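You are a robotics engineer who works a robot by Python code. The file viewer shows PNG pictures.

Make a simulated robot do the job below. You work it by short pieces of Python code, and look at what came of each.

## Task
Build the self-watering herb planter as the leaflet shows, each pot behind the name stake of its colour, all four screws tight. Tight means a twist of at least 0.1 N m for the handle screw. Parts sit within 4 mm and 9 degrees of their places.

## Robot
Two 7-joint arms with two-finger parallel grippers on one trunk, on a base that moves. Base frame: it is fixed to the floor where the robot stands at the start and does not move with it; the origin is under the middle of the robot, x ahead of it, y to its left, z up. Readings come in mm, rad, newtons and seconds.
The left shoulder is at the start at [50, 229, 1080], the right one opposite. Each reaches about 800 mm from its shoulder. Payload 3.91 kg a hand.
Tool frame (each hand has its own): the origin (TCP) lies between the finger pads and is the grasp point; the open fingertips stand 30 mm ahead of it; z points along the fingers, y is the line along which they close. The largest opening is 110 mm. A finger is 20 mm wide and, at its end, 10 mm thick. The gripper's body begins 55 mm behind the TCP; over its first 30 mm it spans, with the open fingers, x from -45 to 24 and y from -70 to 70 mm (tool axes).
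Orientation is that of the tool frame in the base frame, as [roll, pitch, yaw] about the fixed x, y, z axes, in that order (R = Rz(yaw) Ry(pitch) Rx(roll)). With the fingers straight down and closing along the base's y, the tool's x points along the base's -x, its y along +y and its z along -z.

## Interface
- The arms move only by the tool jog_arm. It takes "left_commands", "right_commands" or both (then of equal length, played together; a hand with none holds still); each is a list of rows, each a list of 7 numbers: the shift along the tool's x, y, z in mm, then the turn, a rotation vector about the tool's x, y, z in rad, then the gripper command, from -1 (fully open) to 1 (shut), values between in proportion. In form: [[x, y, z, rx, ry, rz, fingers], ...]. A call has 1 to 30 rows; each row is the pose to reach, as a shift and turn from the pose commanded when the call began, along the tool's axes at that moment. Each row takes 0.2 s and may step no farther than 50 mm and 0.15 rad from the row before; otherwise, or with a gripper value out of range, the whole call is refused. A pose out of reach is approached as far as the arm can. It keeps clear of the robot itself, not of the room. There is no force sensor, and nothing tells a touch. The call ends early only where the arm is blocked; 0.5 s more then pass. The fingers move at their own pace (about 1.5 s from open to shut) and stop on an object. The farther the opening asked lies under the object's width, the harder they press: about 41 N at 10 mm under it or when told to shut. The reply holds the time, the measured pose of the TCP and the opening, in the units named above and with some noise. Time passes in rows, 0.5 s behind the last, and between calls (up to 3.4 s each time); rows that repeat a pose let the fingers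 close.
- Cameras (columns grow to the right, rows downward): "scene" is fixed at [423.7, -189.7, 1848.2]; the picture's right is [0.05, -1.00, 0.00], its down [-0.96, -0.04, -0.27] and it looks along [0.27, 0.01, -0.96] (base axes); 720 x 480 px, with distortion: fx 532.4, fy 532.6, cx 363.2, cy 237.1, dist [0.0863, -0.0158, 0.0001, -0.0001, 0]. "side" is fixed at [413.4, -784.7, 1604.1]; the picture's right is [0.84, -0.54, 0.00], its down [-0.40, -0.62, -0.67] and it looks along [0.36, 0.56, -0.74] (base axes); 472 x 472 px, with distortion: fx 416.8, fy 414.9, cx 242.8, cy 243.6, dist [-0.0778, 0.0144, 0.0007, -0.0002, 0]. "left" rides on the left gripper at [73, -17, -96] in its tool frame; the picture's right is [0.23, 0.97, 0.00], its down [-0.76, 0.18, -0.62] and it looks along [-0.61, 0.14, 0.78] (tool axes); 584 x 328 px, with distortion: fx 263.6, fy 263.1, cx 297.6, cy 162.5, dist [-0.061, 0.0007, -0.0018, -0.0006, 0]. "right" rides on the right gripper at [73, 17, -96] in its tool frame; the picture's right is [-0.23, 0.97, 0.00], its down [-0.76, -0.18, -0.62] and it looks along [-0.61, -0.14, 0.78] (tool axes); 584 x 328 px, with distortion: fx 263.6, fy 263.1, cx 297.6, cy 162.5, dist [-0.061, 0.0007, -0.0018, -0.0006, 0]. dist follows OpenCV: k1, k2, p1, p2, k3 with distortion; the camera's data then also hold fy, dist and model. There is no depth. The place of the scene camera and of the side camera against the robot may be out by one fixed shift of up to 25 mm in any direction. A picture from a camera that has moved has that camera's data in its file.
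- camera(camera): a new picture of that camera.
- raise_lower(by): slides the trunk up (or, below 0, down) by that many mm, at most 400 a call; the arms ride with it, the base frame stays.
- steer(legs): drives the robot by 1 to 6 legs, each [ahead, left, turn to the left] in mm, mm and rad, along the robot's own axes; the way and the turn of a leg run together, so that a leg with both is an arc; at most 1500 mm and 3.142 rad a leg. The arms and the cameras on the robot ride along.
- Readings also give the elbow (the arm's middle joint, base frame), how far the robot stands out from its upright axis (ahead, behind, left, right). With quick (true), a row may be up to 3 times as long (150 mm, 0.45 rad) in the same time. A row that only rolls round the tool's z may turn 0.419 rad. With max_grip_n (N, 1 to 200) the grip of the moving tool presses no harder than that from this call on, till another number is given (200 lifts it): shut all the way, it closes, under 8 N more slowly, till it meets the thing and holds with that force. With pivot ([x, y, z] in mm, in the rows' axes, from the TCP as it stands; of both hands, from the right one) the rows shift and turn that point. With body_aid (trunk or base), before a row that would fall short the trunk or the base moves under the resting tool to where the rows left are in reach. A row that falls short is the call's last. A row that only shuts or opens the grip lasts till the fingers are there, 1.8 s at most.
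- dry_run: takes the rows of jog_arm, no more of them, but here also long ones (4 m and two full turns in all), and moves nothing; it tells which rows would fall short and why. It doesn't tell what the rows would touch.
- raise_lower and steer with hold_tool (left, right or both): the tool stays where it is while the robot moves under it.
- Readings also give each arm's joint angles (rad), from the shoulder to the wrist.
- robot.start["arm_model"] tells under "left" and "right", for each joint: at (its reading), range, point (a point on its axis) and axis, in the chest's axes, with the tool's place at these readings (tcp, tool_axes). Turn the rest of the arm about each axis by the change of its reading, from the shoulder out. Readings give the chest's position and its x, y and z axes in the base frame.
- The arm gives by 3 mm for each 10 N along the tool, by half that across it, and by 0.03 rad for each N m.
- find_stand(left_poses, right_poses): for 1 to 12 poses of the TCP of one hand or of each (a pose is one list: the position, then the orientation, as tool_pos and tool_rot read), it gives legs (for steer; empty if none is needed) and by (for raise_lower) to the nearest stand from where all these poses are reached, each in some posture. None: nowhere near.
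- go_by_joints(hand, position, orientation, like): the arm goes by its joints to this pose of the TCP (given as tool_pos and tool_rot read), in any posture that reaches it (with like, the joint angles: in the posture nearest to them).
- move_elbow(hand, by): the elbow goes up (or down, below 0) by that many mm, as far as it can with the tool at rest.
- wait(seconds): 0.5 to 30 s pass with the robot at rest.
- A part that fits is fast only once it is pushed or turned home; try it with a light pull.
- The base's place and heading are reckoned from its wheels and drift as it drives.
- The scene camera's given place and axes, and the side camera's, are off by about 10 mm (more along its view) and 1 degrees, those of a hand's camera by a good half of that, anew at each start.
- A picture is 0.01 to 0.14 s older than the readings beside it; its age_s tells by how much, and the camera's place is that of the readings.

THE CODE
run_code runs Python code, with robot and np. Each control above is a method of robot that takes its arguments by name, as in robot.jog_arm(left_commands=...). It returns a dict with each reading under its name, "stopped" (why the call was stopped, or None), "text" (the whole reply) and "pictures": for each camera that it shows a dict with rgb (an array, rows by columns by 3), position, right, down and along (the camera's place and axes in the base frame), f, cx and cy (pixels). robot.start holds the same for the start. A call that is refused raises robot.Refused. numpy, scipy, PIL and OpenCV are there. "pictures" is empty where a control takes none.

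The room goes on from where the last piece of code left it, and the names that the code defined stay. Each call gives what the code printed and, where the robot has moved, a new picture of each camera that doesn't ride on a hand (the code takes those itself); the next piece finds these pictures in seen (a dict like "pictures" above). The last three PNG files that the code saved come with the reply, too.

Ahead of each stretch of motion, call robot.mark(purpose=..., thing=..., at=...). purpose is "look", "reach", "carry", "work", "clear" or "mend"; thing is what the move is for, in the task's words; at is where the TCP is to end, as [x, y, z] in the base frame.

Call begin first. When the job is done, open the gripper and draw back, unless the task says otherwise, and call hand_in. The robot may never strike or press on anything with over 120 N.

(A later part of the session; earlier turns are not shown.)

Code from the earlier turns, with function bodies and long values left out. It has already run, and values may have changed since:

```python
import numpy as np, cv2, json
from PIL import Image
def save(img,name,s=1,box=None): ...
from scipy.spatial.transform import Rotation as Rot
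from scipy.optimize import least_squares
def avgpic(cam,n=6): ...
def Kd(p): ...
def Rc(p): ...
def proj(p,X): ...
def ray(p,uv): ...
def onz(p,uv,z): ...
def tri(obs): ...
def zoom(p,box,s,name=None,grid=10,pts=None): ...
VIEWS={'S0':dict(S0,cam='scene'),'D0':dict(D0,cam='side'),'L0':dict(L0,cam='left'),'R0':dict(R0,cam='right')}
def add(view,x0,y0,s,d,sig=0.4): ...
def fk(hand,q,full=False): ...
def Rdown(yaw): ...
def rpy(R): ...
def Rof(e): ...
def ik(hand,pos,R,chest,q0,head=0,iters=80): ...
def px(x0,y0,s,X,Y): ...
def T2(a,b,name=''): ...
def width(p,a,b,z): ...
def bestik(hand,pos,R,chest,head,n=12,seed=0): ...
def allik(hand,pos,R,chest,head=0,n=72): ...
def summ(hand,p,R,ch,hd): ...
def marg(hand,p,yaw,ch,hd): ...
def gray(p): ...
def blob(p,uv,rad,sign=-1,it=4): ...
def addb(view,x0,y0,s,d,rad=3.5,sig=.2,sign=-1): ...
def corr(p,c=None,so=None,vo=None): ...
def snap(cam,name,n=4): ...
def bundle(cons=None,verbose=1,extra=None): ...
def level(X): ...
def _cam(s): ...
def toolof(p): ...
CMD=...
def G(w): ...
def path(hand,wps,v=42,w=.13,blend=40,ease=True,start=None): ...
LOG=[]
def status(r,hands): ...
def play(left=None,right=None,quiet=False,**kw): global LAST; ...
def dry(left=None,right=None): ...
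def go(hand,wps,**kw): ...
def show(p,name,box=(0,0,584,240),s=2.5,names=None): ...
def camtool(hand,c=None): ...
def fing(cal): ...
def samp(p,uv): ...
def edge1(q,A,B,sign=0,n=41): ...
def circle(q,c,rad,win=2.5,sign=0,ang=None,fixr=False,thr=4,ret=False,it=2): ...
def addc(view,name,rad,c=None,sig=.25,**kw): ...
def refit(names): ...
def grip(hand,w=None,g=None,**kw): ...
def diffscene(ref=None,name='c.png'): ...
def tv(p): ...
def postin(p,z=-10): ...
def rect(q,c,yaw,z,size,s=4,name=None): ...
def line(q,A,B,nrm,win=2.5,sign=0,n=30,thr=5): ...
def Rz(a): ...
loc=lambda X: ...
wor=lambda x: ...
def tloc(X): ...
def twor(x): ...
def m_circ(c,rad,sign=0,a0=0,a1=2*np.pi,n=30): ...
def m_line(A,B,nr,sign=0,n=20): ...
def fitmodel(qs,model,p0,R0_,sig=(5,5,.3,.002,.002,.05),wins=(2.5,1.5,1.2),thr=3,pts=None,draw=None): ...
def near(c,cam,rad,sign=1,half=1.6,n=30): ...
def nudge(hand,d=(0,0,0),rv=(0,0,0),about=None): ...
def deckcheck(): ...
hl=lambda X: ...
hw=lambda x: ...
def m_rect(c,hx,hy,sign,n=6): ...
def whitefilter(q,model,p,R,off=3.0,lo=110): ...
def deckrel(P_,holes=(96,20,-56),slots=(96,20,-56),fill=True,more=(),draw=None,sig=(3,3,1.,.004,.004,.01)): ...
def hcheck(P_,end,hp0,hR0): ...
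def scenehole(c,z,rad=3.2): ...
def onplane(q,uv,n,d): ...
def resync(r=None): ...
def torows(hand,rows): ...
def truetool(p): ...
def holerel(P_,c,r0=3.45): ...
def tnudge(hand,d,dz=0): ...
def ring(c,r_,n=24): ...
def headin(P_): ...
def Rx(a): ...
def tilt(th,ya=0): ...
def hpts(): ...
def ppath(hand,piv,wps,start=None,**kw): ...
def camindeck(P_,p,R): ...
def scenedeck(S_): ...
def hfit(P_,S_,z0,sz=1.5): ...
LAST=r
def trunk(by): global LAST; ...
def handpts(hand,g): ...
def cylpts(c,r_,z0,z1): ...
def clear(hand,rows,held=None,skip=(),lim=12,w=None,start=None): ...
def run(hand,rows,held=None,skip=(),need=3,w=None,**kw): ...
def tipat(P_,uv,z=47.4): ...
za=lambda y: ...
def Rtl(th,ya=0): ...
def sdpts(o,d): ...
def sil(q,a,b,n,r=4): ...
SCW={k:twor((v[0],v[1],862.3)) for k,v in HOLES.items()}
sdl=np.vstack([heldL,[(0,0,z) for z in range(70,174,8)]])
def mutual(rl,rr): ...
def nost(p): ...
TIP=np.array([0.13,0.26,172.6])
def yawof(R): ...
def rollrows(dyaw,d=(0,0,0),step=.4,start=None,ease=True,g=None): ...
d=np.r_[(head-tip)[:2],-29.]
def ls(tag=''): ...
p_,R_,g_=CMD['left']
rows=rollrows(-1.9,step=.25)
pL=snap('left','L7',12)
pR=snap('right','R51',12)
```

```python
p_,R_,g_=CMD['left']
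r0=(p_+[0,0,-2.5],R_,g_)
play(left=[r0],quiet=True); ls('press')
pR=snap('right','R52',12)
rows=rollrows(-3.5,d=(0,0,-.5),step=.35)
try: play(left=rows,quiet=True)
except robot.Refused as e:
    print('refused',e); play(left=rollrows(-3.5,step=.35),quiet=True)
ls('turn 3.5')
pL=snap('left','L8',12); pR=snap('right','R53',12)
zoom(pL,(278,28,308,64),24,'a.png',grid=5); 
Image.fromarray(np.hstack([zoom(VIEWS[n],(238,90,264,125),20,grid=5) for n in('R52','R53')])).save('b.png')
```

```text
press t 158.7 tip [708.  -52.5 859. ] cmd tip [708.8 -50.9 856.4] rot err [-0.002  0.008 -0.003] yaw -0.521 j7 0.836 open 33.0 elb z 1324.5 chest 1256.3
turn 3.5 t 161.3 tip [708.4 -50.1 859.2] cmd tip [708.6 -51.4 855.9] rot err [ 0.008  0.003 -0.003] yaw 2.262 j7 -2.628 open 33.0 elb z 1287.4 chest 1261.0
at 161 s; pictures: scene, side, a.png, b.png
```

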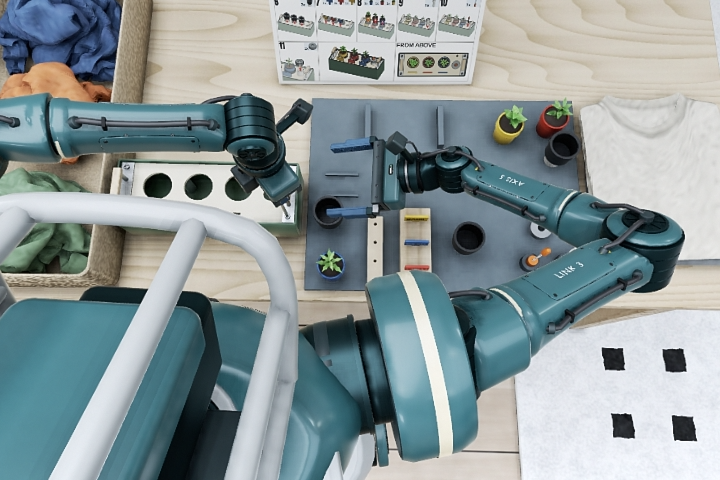

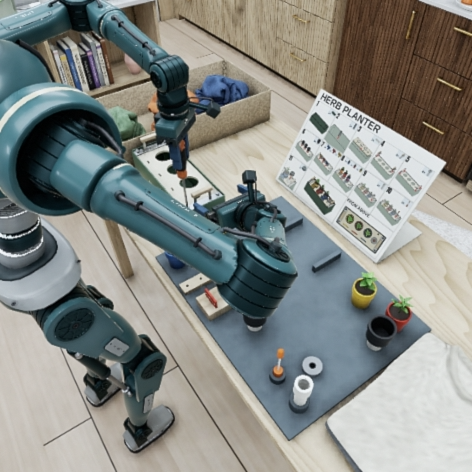

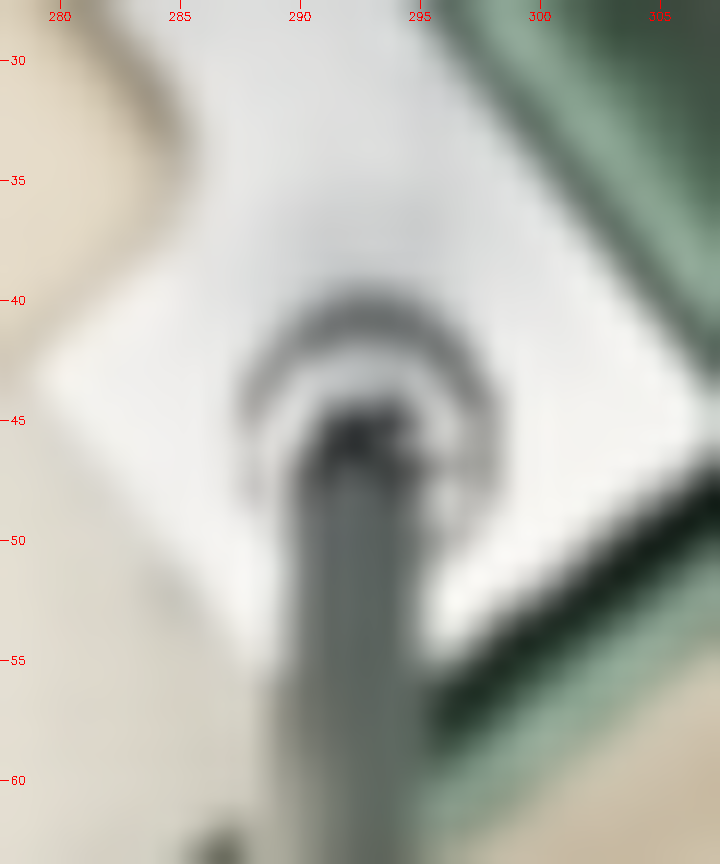

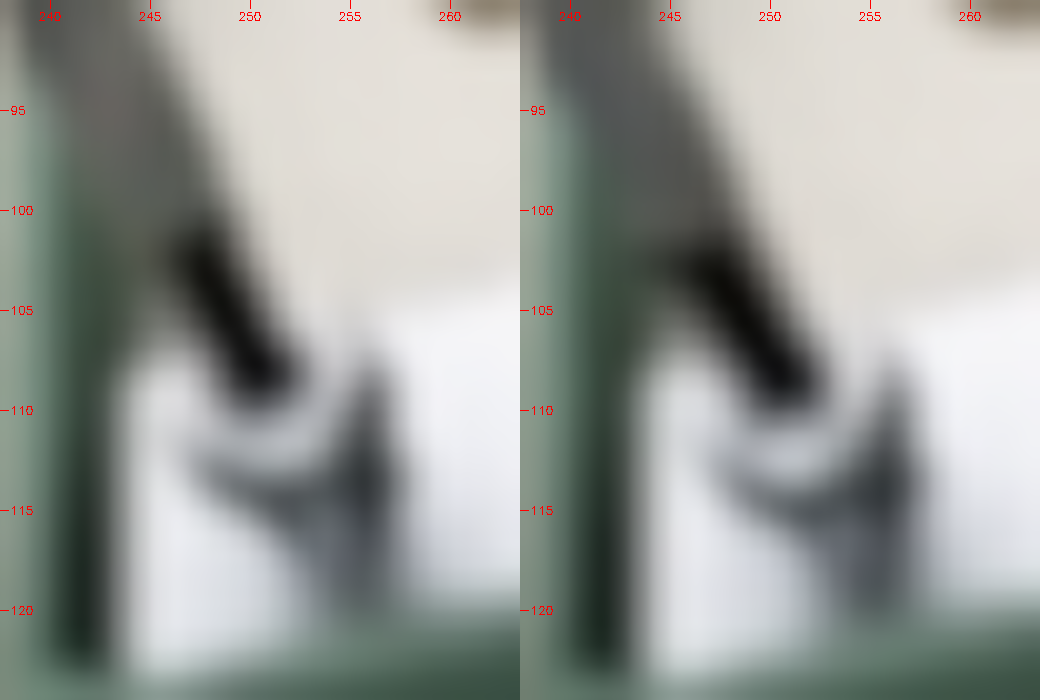

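```python
from scipy.ndimage import map_coordinates, gaussian_filter
def reg(a,b,mask,x0=(0,0)):
    A=a['fl'].mean(2); B=b['fl'].mean(2); vv,uu=np.nonzero(mask); A=A[vv,uu]
    def f(x):
        Bv=map_coordinates(B,[vv+x[1],uu+x[0]],order=3); return (Bv*x[2]+x[3]-A)
    s=least_squares(f,[x0[0],x0[1],1,0],loss='soft_l1',f_scale=5); return s.x[:2]
mk=np.zeros((328,584),bool); mk[122:140,236:330]=1; mk[60:118,262:330]=1
mh=np.zeros((328,584),bool); mh[110:117,247:255]=1
ref=VIEWS['R49']
for n in('R48','R49','R50','R51','R52','R53'):
    s0=reg(ref,VIEWS[n],mk); s1=reg(ref,VIEWS[n],mh,s0); print(n,np.round(s0,2),np.round(s1-s0,2))
q_=nost(ref); print(proj(q_,[(709,-51.5,862.3),(709,-51.5,854.3)]))
```

```text
R48 [ 0.26 -0.02] [0.01 0.08]
R49 [0. 0.] [0. 0.]
R50 [0.12 0.1 ] [ 0.09 -0.01]
R51 [ 0. -0.] [0. 0.]
R52 [0.29 0.02] [0.23 0.07]
R53 [0.29 0.1 ] [-0.25  0.4 ]
[[249.6223799  106.92551434]
 [252.66571205 112.48125704]]
at 161 s; pictures: none, as the robot has not moved
```

```python
p_,R_,g_=CMD['left']
up=(p_+[0,0,7.3],R_,g_)
rows=[up]+rollrows(1.5*np.pi+.04,step=.41,start=up)
print(len(rows))
play(left=rows,quiet=True); ls('back')
pL=snap('left','L9',12); pR=snap('right','R54',12)
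zoom(pL,(278,28,308,64),24,'a.png',grid=5); 
Image.fromarray(np.hstack([zoom(VIEWS[n],(238,90,264,125),20,grid=5) for n in('R49','R54')])).save('b.png')
for n in('R54',):
    s0=reg(ref,VIEWS[n],mk); s1=reg(ref,VIEWS[n],mh,s0); print(n,np.round(s0,2),np.round(s1-s0,2))
```

```text
14
back t 164.6 tip [711.1 -51.  863.2] cmd tip [708.5 -51.  863.2] rot err [ 0.001 -0.    -0.001] yaw 0.732 j7 2.053 open 33.0 elb z 1362.6 chest 1256.3
R54 [ 0.1  -0.09] [0.16 0.4 ]
at 165 s; pictures: scene, side, a.png, b.png
```

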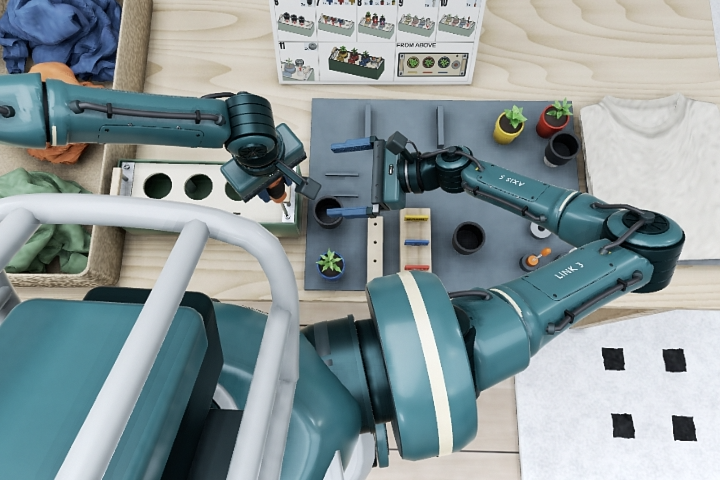

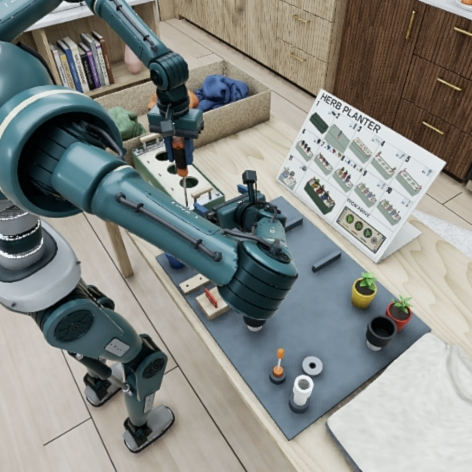

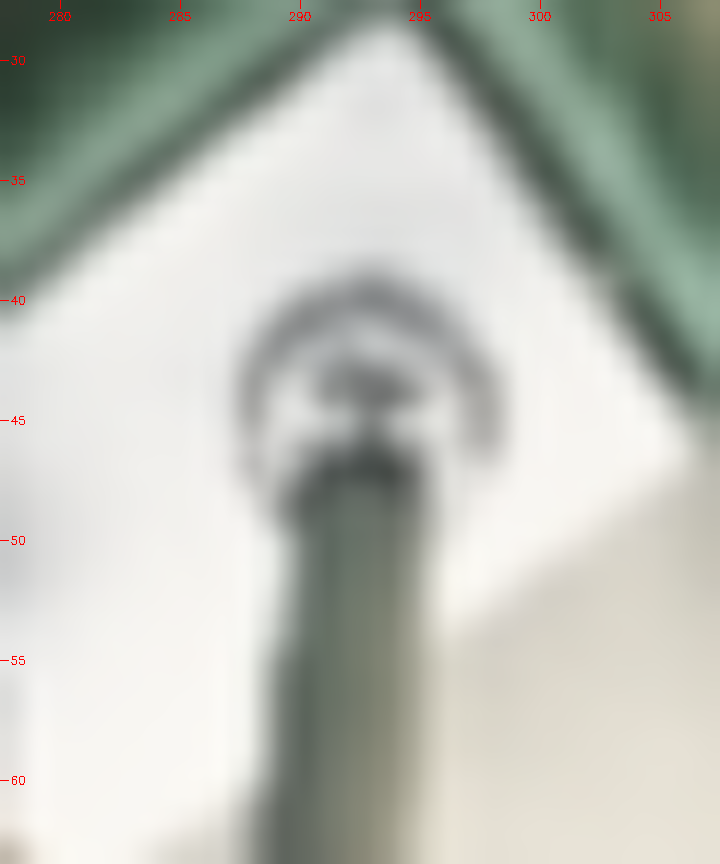

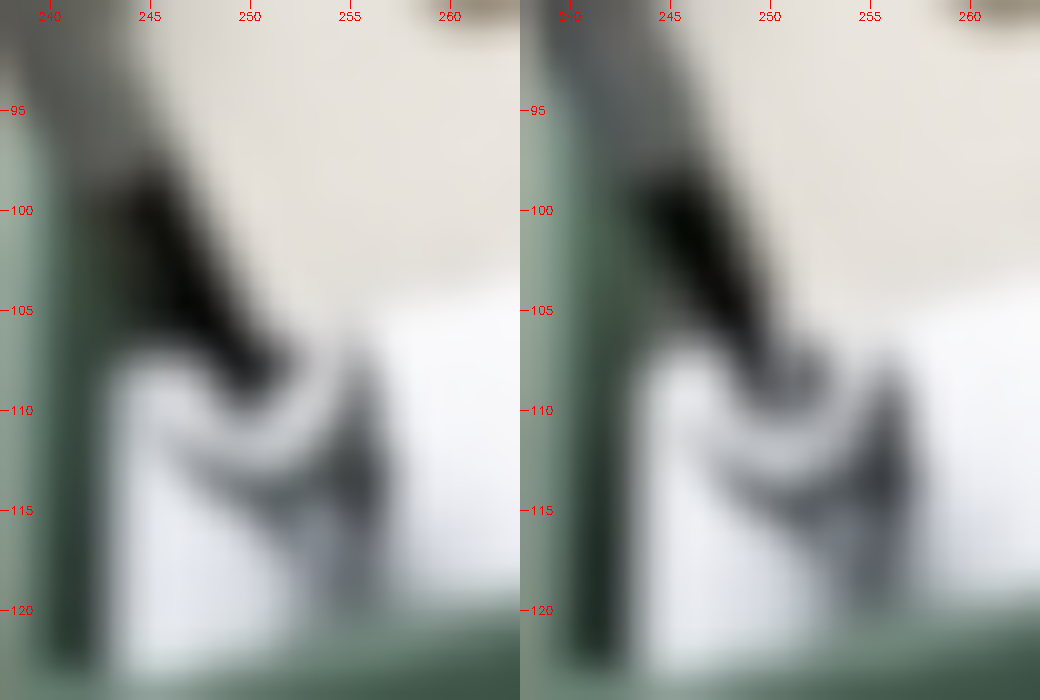

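```python
mhole=np.zeros((328,584),bool); mhole[134:156,268:300]=1
mfing=np.zeros((328,584),bool); mfing[185:230,60:120]=1; mfing[225:250,380:480]=1
mtip=np.zeros((328,584),bool); mtip[78:86,278:302]=1
def headmask(s):
    m=np.zeros((328,584),bool); u,v=np.round(np.array(s)).astype(int); m[110+v:117+v,247+u:255+u]=1; return m
SL=[]
def look(tag,n=6,prev=None):
    pL=snap('left','dl',n); pR=snap('right','dr',n); r=LAST
    p=np.array(r['left_tool_pos']); R=Rof(r['left_tool_rot']); c=CMD['left']
    hole=reg(VIEWS['L8'],pL,mhole)
    s0=reg(ref,pR,mk); g=SL[-1]['hs'] if SL else np.array([.2,.4]); hs=reg(ref,pR,mh,s0+g)-s0
    o=dict(tag=tag,L=pL,R=pR,hs=hs,z=(p+R@TIP)[2],cz=(c[0]+c[1]@TIP)[2],tw=Rot.from_matrix(R@c[1].T).as_rotvec()[2],hole=hole)
    SL.append(o)
    print(tag,'t',r['clock'],'tip',np.round(p+R@TIP,1),'cmd z %.1f'%o['cz'],'twist %.3f'%o['tw'],'j7',r['left_joint angles'][6],'open',r['left_opening'],'| head px',np.round(hs,2),'down %.2f'%(hs@[.48,.88]/.79),'hole px',np.round(hole,2))
    return o
def stroke(ang=1.5*np.pi,back=1.5*np.pi,lift=7.3,adv=.6,lat=(0,0),start=None):
    p_,R_,g_=start or CMD['left']; rows=[]
    if back:
        up=(p_+[0,0,lift],R_,g_); rows=[up]+rollrows(back+.04,step=.415,start=up,ease=False)
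    else: up=(p_,R_,g_); rows=[up]
    a=rows[-1]; mid=(a[0]+[lat[0],lat[1],-lift*.55],a[1],g_); dn=(a[0]+[lat[0],lat[1],-lift],a[1],g_)
    rows=(rows if back else [])+[mid,dn]+rollrows(-ang-.04,d=(0,0,-adv),step=.415,start=dn,ease=True)
    return rows
rows=stroke(back=0); print(len(rows)); play(left=rows,quiet=True); look('s2')
rows=stroke(); print(len(rows)); play(left=rows,quiet=True); look('s3')
Image.fromarray(np.hstack([zoom(o['R'],(238,90,264,125),16,grid=5) for o in SL])).save('b.png')
Image.fromarray(np.hstack([zoom(o['L'],(278,28,308,64),16,grid=5) for o in SL])).save('a.png')
```

```text
15
s2 t 168.0 tip [708.4 -49.6 857.5] cmd z 855.3 twist 0.004 j7 -2.628 open 33.0 | head px [0.31 1.09] down 1.40 hole px [ 0.01 -0.01]
28
s3 t 174.2 tip [708.4 -49.5 856.8] cmd z 854.7 twist -0.005 j7 -2.635 open 33.0 | head px [1.04 1.52] down 2.33 hole px [ 0.07 -0.05]
at 174 s; pictures: scene, side, b.png, a.png
```

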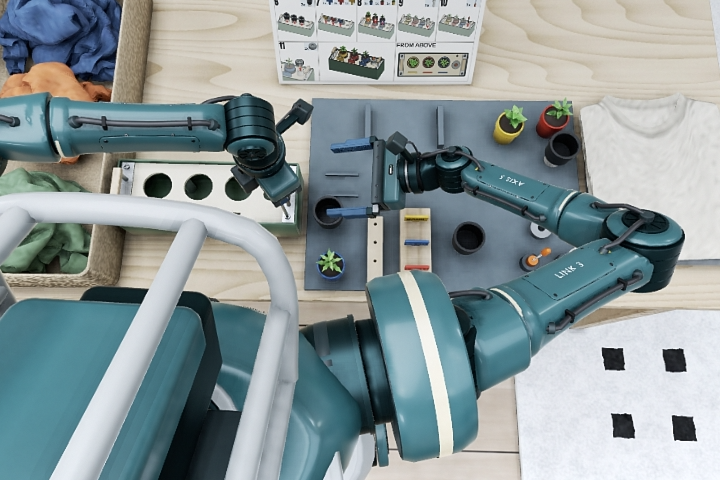

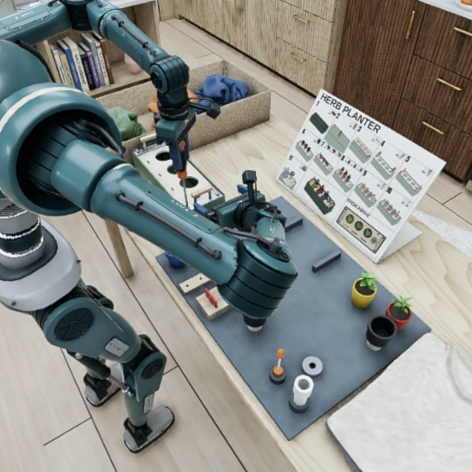

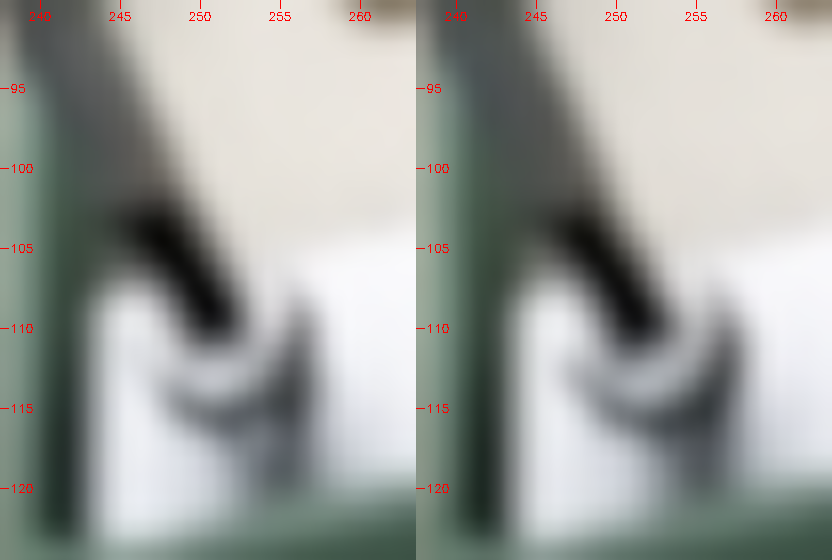

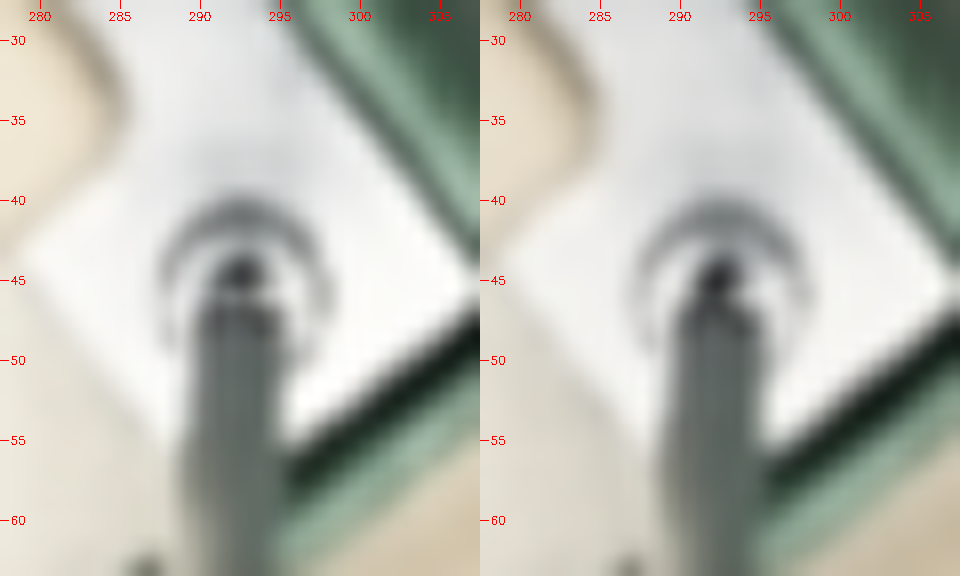

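```python
for i in range(4):
    rows=stroke(adv=.9); robot.mark(purpose='work',thing='handle screw',at=list(map(float,rows[-1][0])))
    play(left=rows,quiet=True); o=look('s%d'%(4+i))
    if (o['hs']-SL[-2]['hs'])@[.48,.88]/.79<.3 or abs(o['hole'][0])>.6: break
Image.fromarray(np.hstack([zoom(o['R'],(240,95,264,128),12,grid=5) for o in SL[-4:]])).save('b.png')
Image.fromarray(np.hstack([zoom(o['L'],(280,30,306,60),12,grid=5) for o in SL[-4:]])).save('a.png')
```

```text
s4 t 180.1 tip [708.8 -50.3 856.4] cmd z 853.8 twist 0.006 j7 -2.627 open 33.0 | head px [1.06 1.99] down 2.87 hole px [ 0.08 -0.09]
s5 t 186.1 tip [710.2 -50.4 856.1] cmd z 852.9 twist 0.001 j7 -2.628 open 33.0 | head px [1.29 2.49] down 3.56 hole px [ 0.08 -0.08]
s6 t 192.1 tip [709.1 -50.6 854.8] cmd z 852.0 twist 0.052 j7 -2.587 open 32.8 | head px [1.1  2.62] down 3.59 hole px [ 0.11 -0.46]
at 192 s; pictures: scene, side, b.png, a.png
```

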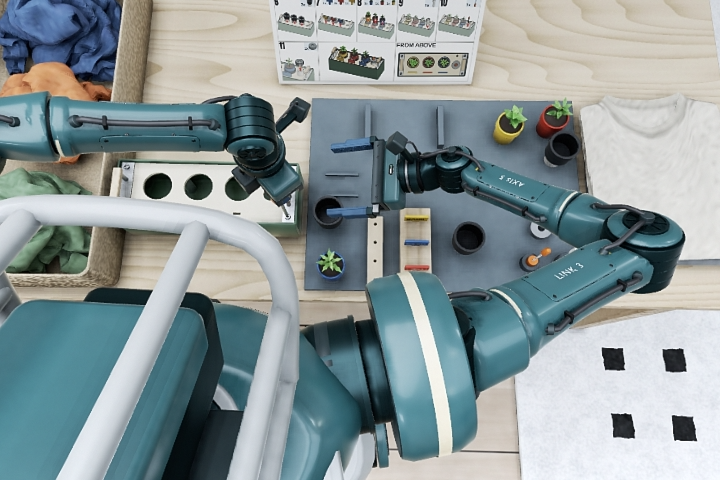

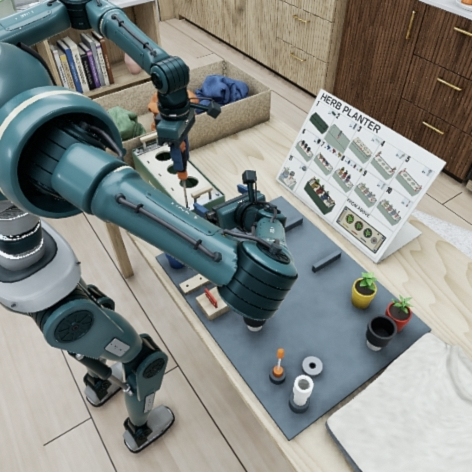

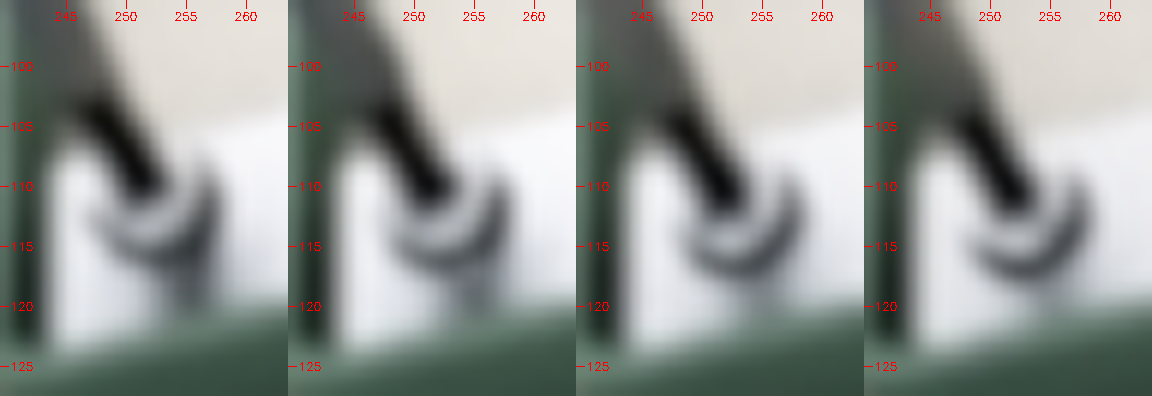

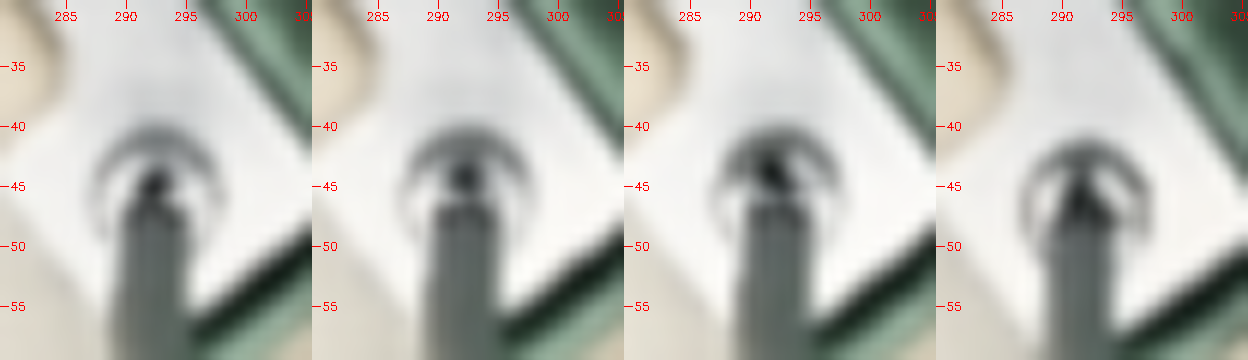

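```python
Image.fromarray(np.hstack([zoom(o['L'],(225,30,345,205),4) for o in SL[-2:]])).save('a.png')
pR=snap('right','R55',16)
Image.fromarray(np.vstack([zoom(p,(235,75,365,130),9) for p in (VIEWS['R48'],pR)])).save('b.png')
print(LAST['text'])
print(LOG[-1][1]['left_joint angles'],LOG[-2][1]['left_joint angles'])
```

```text
clock: 192.1
left_tool_pos: [709.9, -50.7, 1027.4]
left_tool_rot: [3.14, 0.004, -0.827]
left_opening: 32.8
left_joint angles: [1.709, 0.005, -1.826, 1.67, 1.689, -1.309, -2.587]
left_elbow: [636.7, 230.1, 1294.3]
right_tool_pos: [756.6, -162.1, 940.3]
right_tool_rot: [-3.138, -1.219, 1.57]
right_opening: 110.0
right_joint angles: [0.672, 1.248, -1.36, 1.833, -0.316, 0.6, -2.012]
right_elbow: [591.6, -531.2, 1168.3]
left joints allow a turn about the tool's z of: [0.349, -5.934]
trunk travel left (down, up): [-479.0, 24.0]
robot x, y, heading: [340.2, -65.2, 0.245]
stands out: [448.0, 295.0, 295.0, 580.0]
chest position: [343.0, -61.7, 1255.5]
chest axes: [[0.9694, 0.2456, 0.0005], [-0.2456, 0.9694, 0.0], [-0.0005, -0.0001, 1.0]]
[1.709, 0.005, -1.826, 1.67, 1.689, -1.309, -2.587] [1.716, 0.0, -1.833, 1.676, 1.691, -1.304, -2.628]
at 192 s; pictures: a.png, b.png
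```

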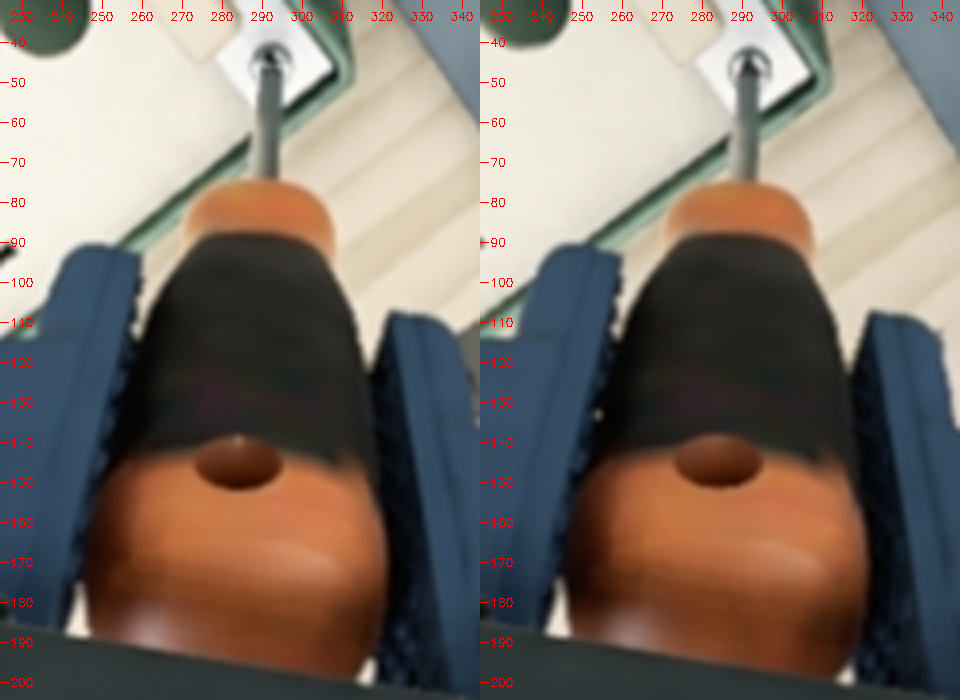

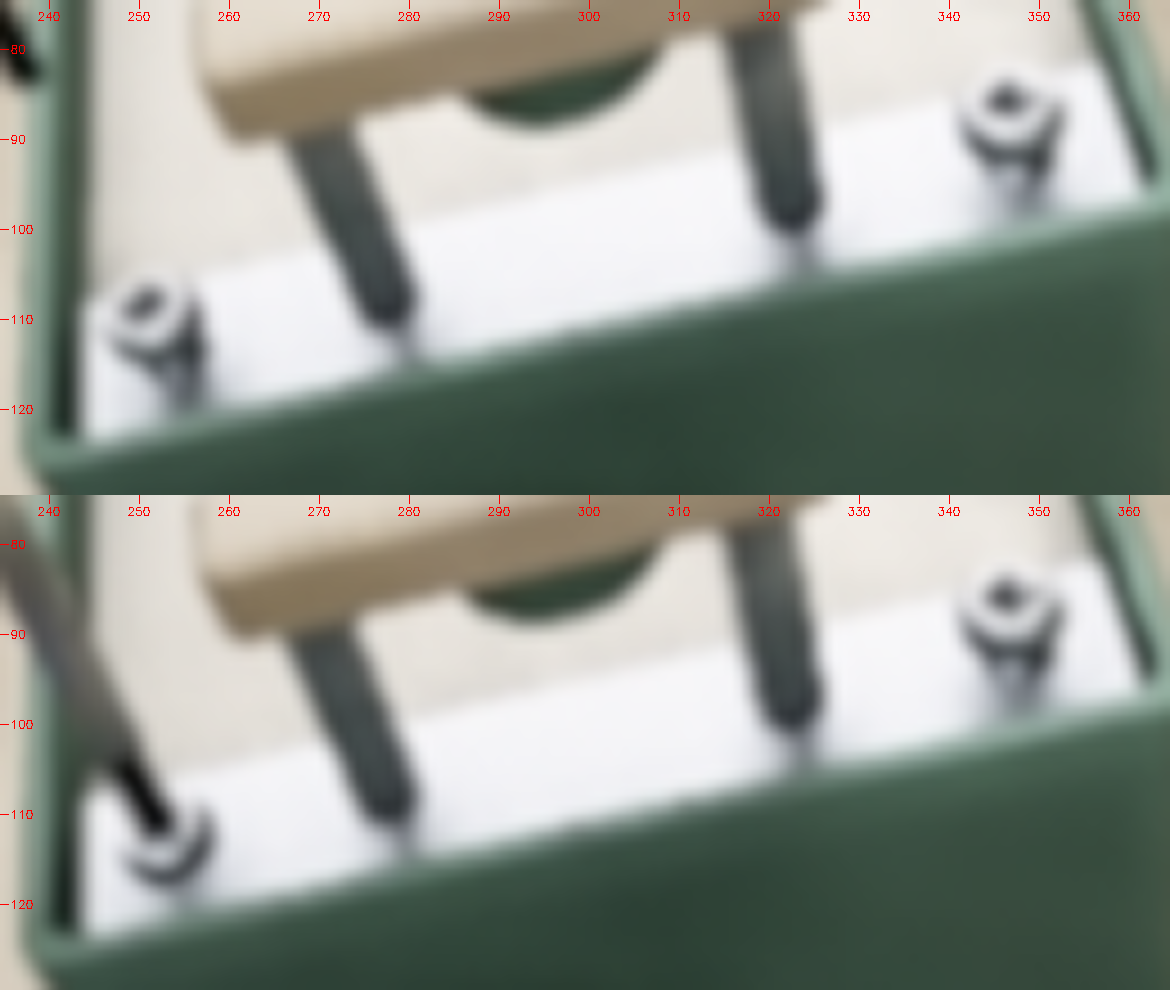

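```python
pR=VIEWS['R55']
dp,dR=deckrel(pR,holes=(20,-56),slots=(20,-56),fill=False,sig=(3,3,2,.006,.006,.01))
q=tv(pR)
def D2(X): return proj(q,np.atleast_2d(np.array(X,float))@dR.T+dp)
pts=[]
for x in(-46,46):
    pts+=list(D2(ring((x,-153,4),5,20)))
pts+=list(D2([(x,-153,z) for x in(-46,46) for z in(8,12,16)]))
for x in(-22,22): pts+=list(D2(ring((x,-153,4),3,12)))
pts+=list(D2([(x,y,4) for x in np.linspace(-57,57,30) for y in(-141,)]))
pts+=list(D2([(x,-166.7,7.5) for x in np.linspace(-57,57,30)]))
zoom(pR,(238,98,288,128),20,'a.png',grid=5,pts=pts); zoom(pR,(315,75,365,105),20,'b.png',grid=5,pts=pts)
print([k for k in VIEWS])
```

```text
fit n 96 med px 0.04 sd [0.22 0.16 0.99] [0.0027 0.0028 0.0036]
  tool in deck frame [  -2.13 -265.96   93.6 ] turn [ 0.9655  0.9363 -1.3801] | by readings [  -2.72 -264.74   94.  ] [ 0.9638  0.9354 -1.3791]
['S0', 'D0', 'L0', 'R0', 'L1', 'R1', 'R2', 'L2', 'R3', 'R4', 'R5', 'R6', 'R7', 'R8', 'R9', 'R10', 'R11', 'R12', 'S1', 'D1', 'tmp', 'R14', 'S2', 'R15', 'R16', 'S3', 'R17', 'R18', 'R19', 'R20', 'R21', 'R22', 'R23', 'R24', 'R25', 'R26', 'R27', 'R28', 'S4', 'D4', 'R29', 'R30', 'R31', 'R32', 'S5', 'R33', 'R34', 'R35', 'R36', 'R37', 'R38', 'R39', 'R40', 'R41', 'R42', 'R43', 'R44', 'S6', 'R45', 'S7', 'R46', 'L3', 'R47', 'S8', 'D8', 'ho2', 'ho3', 'ho3r', 'ho4', 'ho4r', 'ho5', 'L4', 'R48', 'L5', 'R49', 'L6', 'R50', 'L7', 'R51', 'R52', 'L8', 'R53', 'L9', 'R54', 'dl', 'dr', 'R55']
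at 192 s; pictures: a.png, b.png
```

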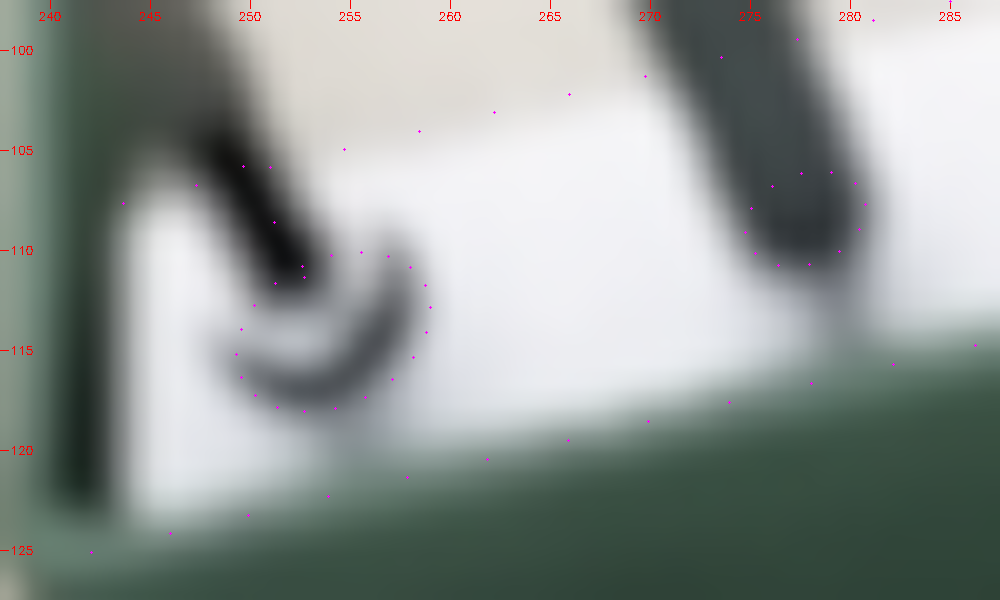

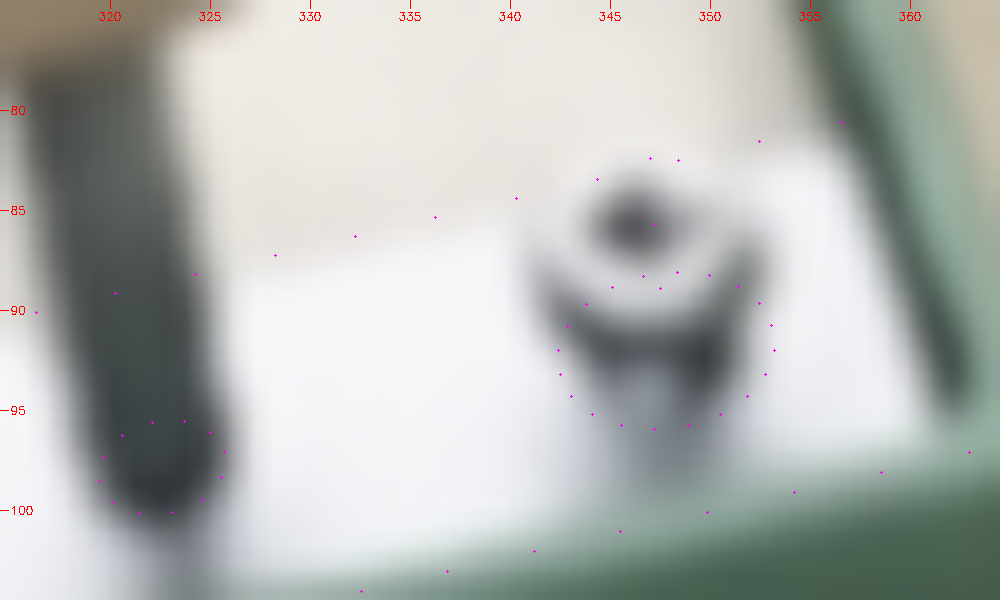

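```python
def hop(key,dyaw,zend=865.5,off=(-1.1,.3),ztop=906,n=15):
    p_,R_,g_=CMD['left']; t0=p_+R_@TIP; w=SCW[key]; t1=np.array([w[0]+off[0],w[1]+off[1],zend])
    R1=R_@Rz(-.07); first=[(p_,R1,g_),(p_+[0,0,8],R1,g_)]
    t0=t0+[0,0,8]
    P_=path('left',[([t0[0],t0[1],ztop],None),([t1[0],t1[1],ztop],None),(t1,None)],v=max(14,(np.linalg.norm((t1-t0)[:2])+90)/n),blend=22,start=[t0,R1,g_])
    m=len(P_); s=np.clip(np.arange(1,m+1)/(m-1.),0,1); rows=[]
    for (t,_,_),a in zip(P_,s):
        R=R1@Rz(-(dyaw-.07)*a); rows.append((t-R@TIP,R,g_))
    print('rows',m,'roll per row',(dyaw-.07)/(m-1))
    return first,rows
first,rows=hop('BR',5.15)
c=clear('left',first+rows,held=sdl,w=33,lim=20,skip=('tank',)); print(mutual(first+rows,[tuple(CMD['right'])]))
r=dry(left=first+rows); assert 'every row' in r['text'] and c>8
robot.mark(purpose='carry',thing='screwdriver',at=list(map(float,rows[-1][0])))
play(left=first+rows,quick=True,quiet=True); ls('over BR')
pL=snap('left','L10',12); pR=snap('right','R56',12)
zoom(pL,(278,28,308,64),24,'a.png',grid=5); zoom(pR,(325,55,365,105),18,'b.png',grid=5); zoom(pR,(238,98,288,128),20,'c.png',grid=5)
```

```text
rows 14 roll per row 0.39076923076923076
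  clearance left {'barR': (11.2, 12)} rows 16
[65, 67, 71, 74, 76, 76, 80, 86, 93, 86, 81, 79, 79, 77, 68, 65]
DRY every row is in reach
over BR t 195.6 tip [800.1 -46.8 864.2] cmd tip [800.5 -48.5 865.5] rot err [ 0.003  0.002 -0.001] yaw 1.129 j7 2.11 open 32.9 elb z 1344.5 chest 1258.2
at 196 s; pictures: scene, side, a.png, b.png, c.png
```

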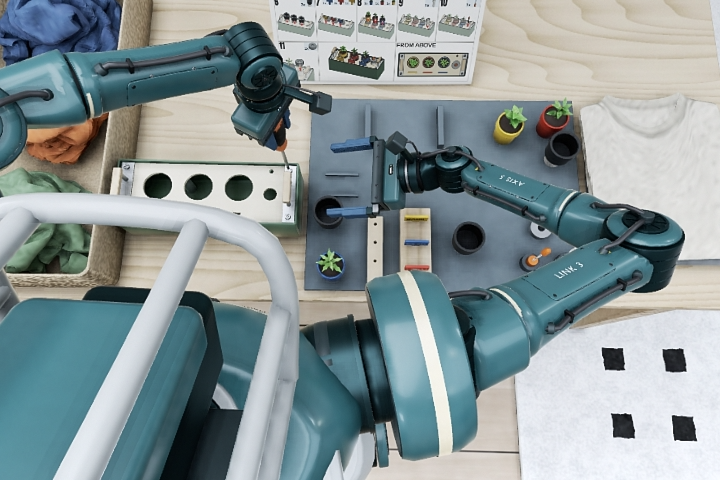

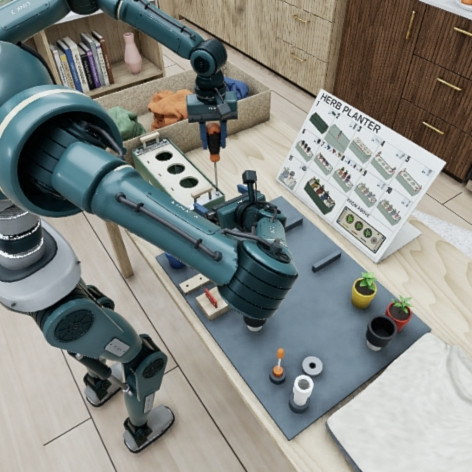

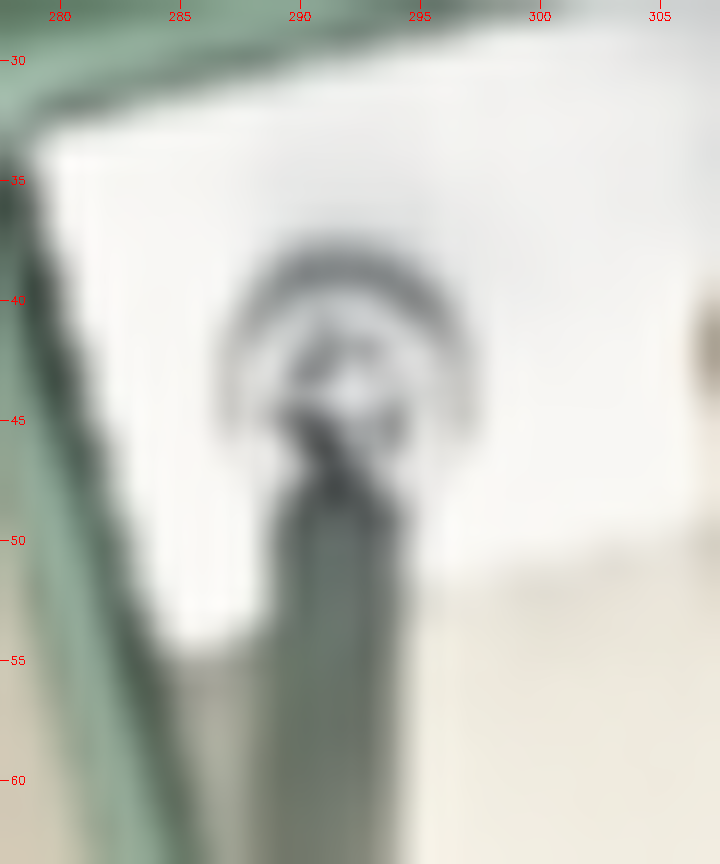

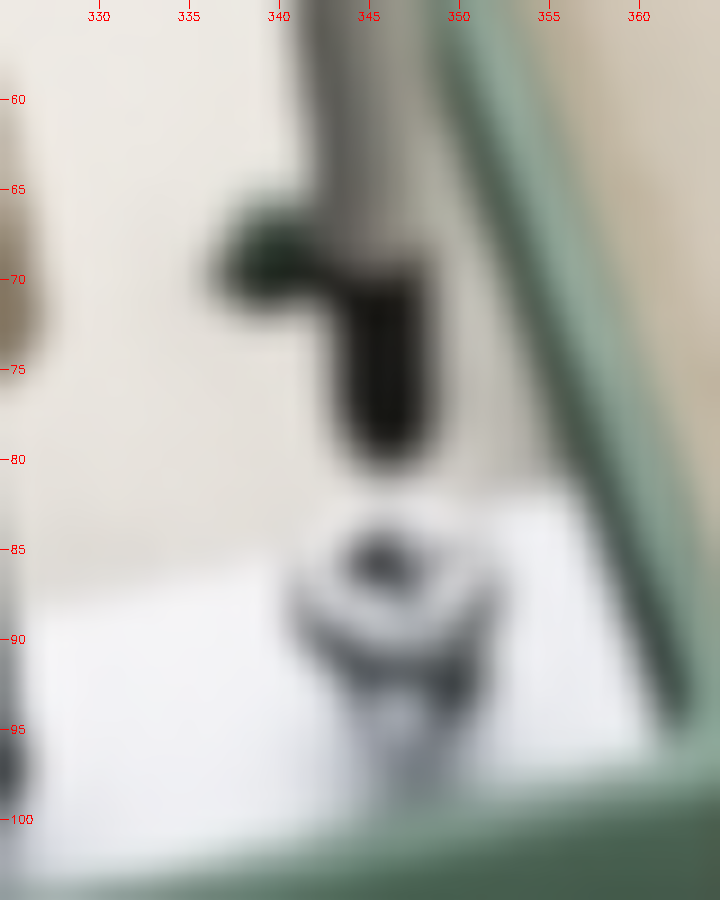

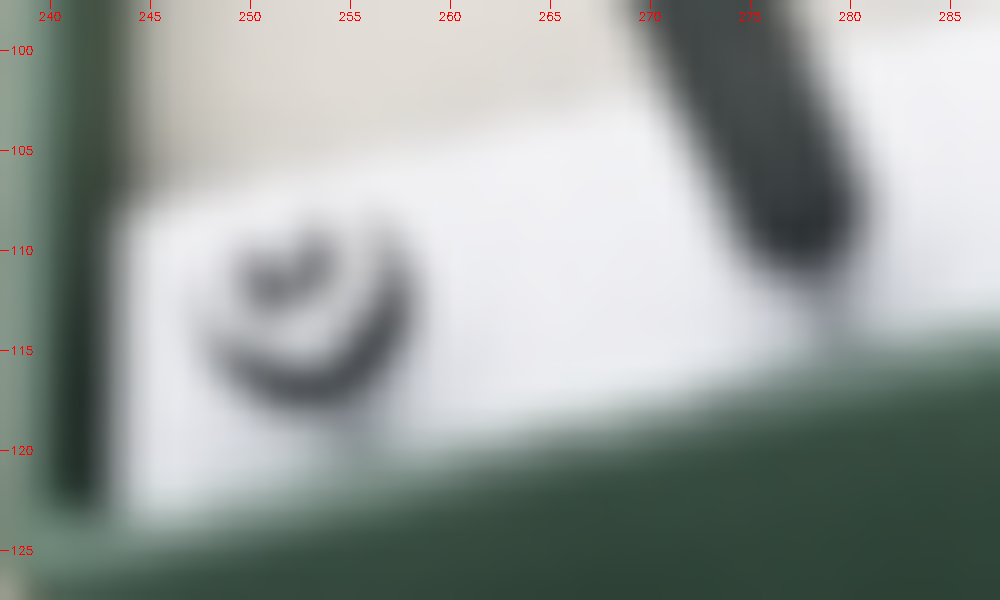

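```python
qL,qR=nost(pL),nost(pR)
head,res=tri([(qL,np.array([291.9,43.7])),(qR,np.array([346.3,86.0]))]); print('head',head,res)
tip,res=tri([(qL,np.array([291.7,48.1])),(qR,np.array([346.0,80.2]))]); print('tip',tip,res)
pl,Rl=toolof(pL); print('tool',pl,'tip in tool',(tip-pl)@Rl, 'd',head-tip)
mt=np.zeros((328,584),bool); mt[56:72,285:298]=1
mc=np.zeros((328,584),bool); mc[72:92,268:310]=1
print('collar',reg(VIEWS['L5'],pL,mc),'hole',reg(VIEWS['L5'],pL,mhole))
Image.fromarray(np.hstack([zoom(p,(262,30,322,160),7) for p in (VIEWS['L5'],pL)])).save('a.png')
```

```text
head [800.57771665 -48.95043807 859.84035506] [array([ 0.7, -0.1]), array([ 0.7, -0.2])]
tip [801.27001471 -45.81260584 863.81479608] [array([ 0.8, -0.1]), array([ 0.9, -0.2])]
tool [ 801.70834993  -47.96601    1037.96235429] tip in tool [ -1.79629873   0.53096293 174.15135   ] d [-0.69229806 -3.13783223 -3.97444102]
collar [-0.5657174   0.36119568] hole [ 0.10609001 -0.50674045]
at 196 s; pictures: a.png
```

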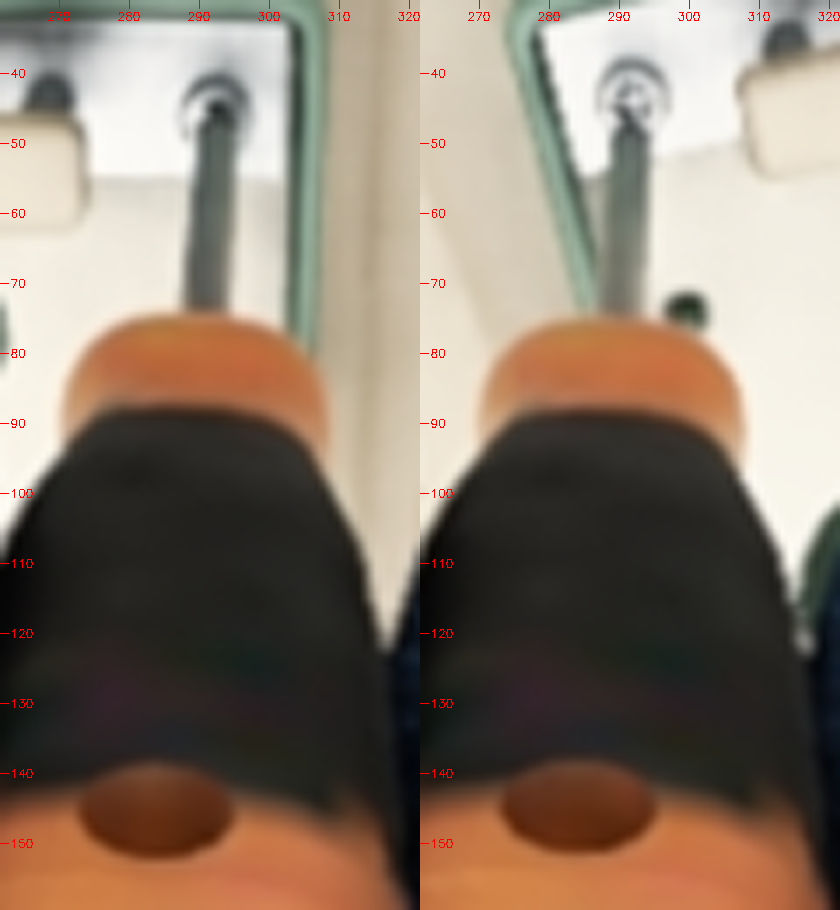

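```python
tl=tv(pL); TIP0=TIP.copy()
def tipfrom(uv): return TIP0+onz(tl,[uv],172.6)[0]-onz(tl,[(292.9,46.6)],172.6)[0]
TIP=tipfrom((291.7,48.1)); print('TIP',TIP)
def tipcmd(): return CMD['left'][0]+CMD['left'][1]@TIP
def trows(seq):   # seq of (tip, R)
    return [(np.array(t,float)-R@TIP,R,1.0) for t,R in seq]
def turnseq(t,R,dyaw,dz=0,step=.41,ease=True):
    n=max(1,int(np.ceil(abs(dyaw)/step)))
    while True:
        wt=np.r_[.6,np.ones(n-2),.6] if ease and n>=3 else np.ones(n)
        if abs(dyaw)/wt.sum()<=step: break
        n+=1
    return [(t+np.array([0,0,dz*a]),R@Rz(-dyaw*a)) for a in np.cumsum(wt)/wt.sum()]
def playl(seq):
    rows=trows(seq)
    try: return play(left=rows,quiet=True)
    except robot.Refused as e:
        print('(quick)',end=' '); return play(left=rows,quiet=True,quick=True)
t0=tipcmd(); R_=CMD['left'][1]; t1=t0+[-.9,-3.1,0]
print(t0,t1)
robot.mark(purpose='work',thing='handle screw',at=list(map(float,t1-R_@TIP+[0,0,-8])))
playl([(t1+[0,0,-1.2],R_)]); ls('aligned')
pL=snap('left','L11',12); pR=snap('right','R57',12)
zoom(pL,(278,28,308,64),24,'a.png',grid=5); zoom(pR,(325,55,365,105),18,'b.png',grid=5)
```

```text
TIP [ -1.55901427  -0.58612948 172.6       ]
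[801.98415345 -47.35267646 865.5       ] [801.08415345 -50.45267646 865.5       ]
aligned t 196.3 tip [801.5 -48.6 864.8] cmd tip [801.1 -50.5 864.3] rot err [ 0.005  0.003 -0.005] yaw 1.129 j7 2.112 open 32.9 elb z 1345.7 chest 1258.2
at 196 s; pictures: scene, side, a.png, b.png
```

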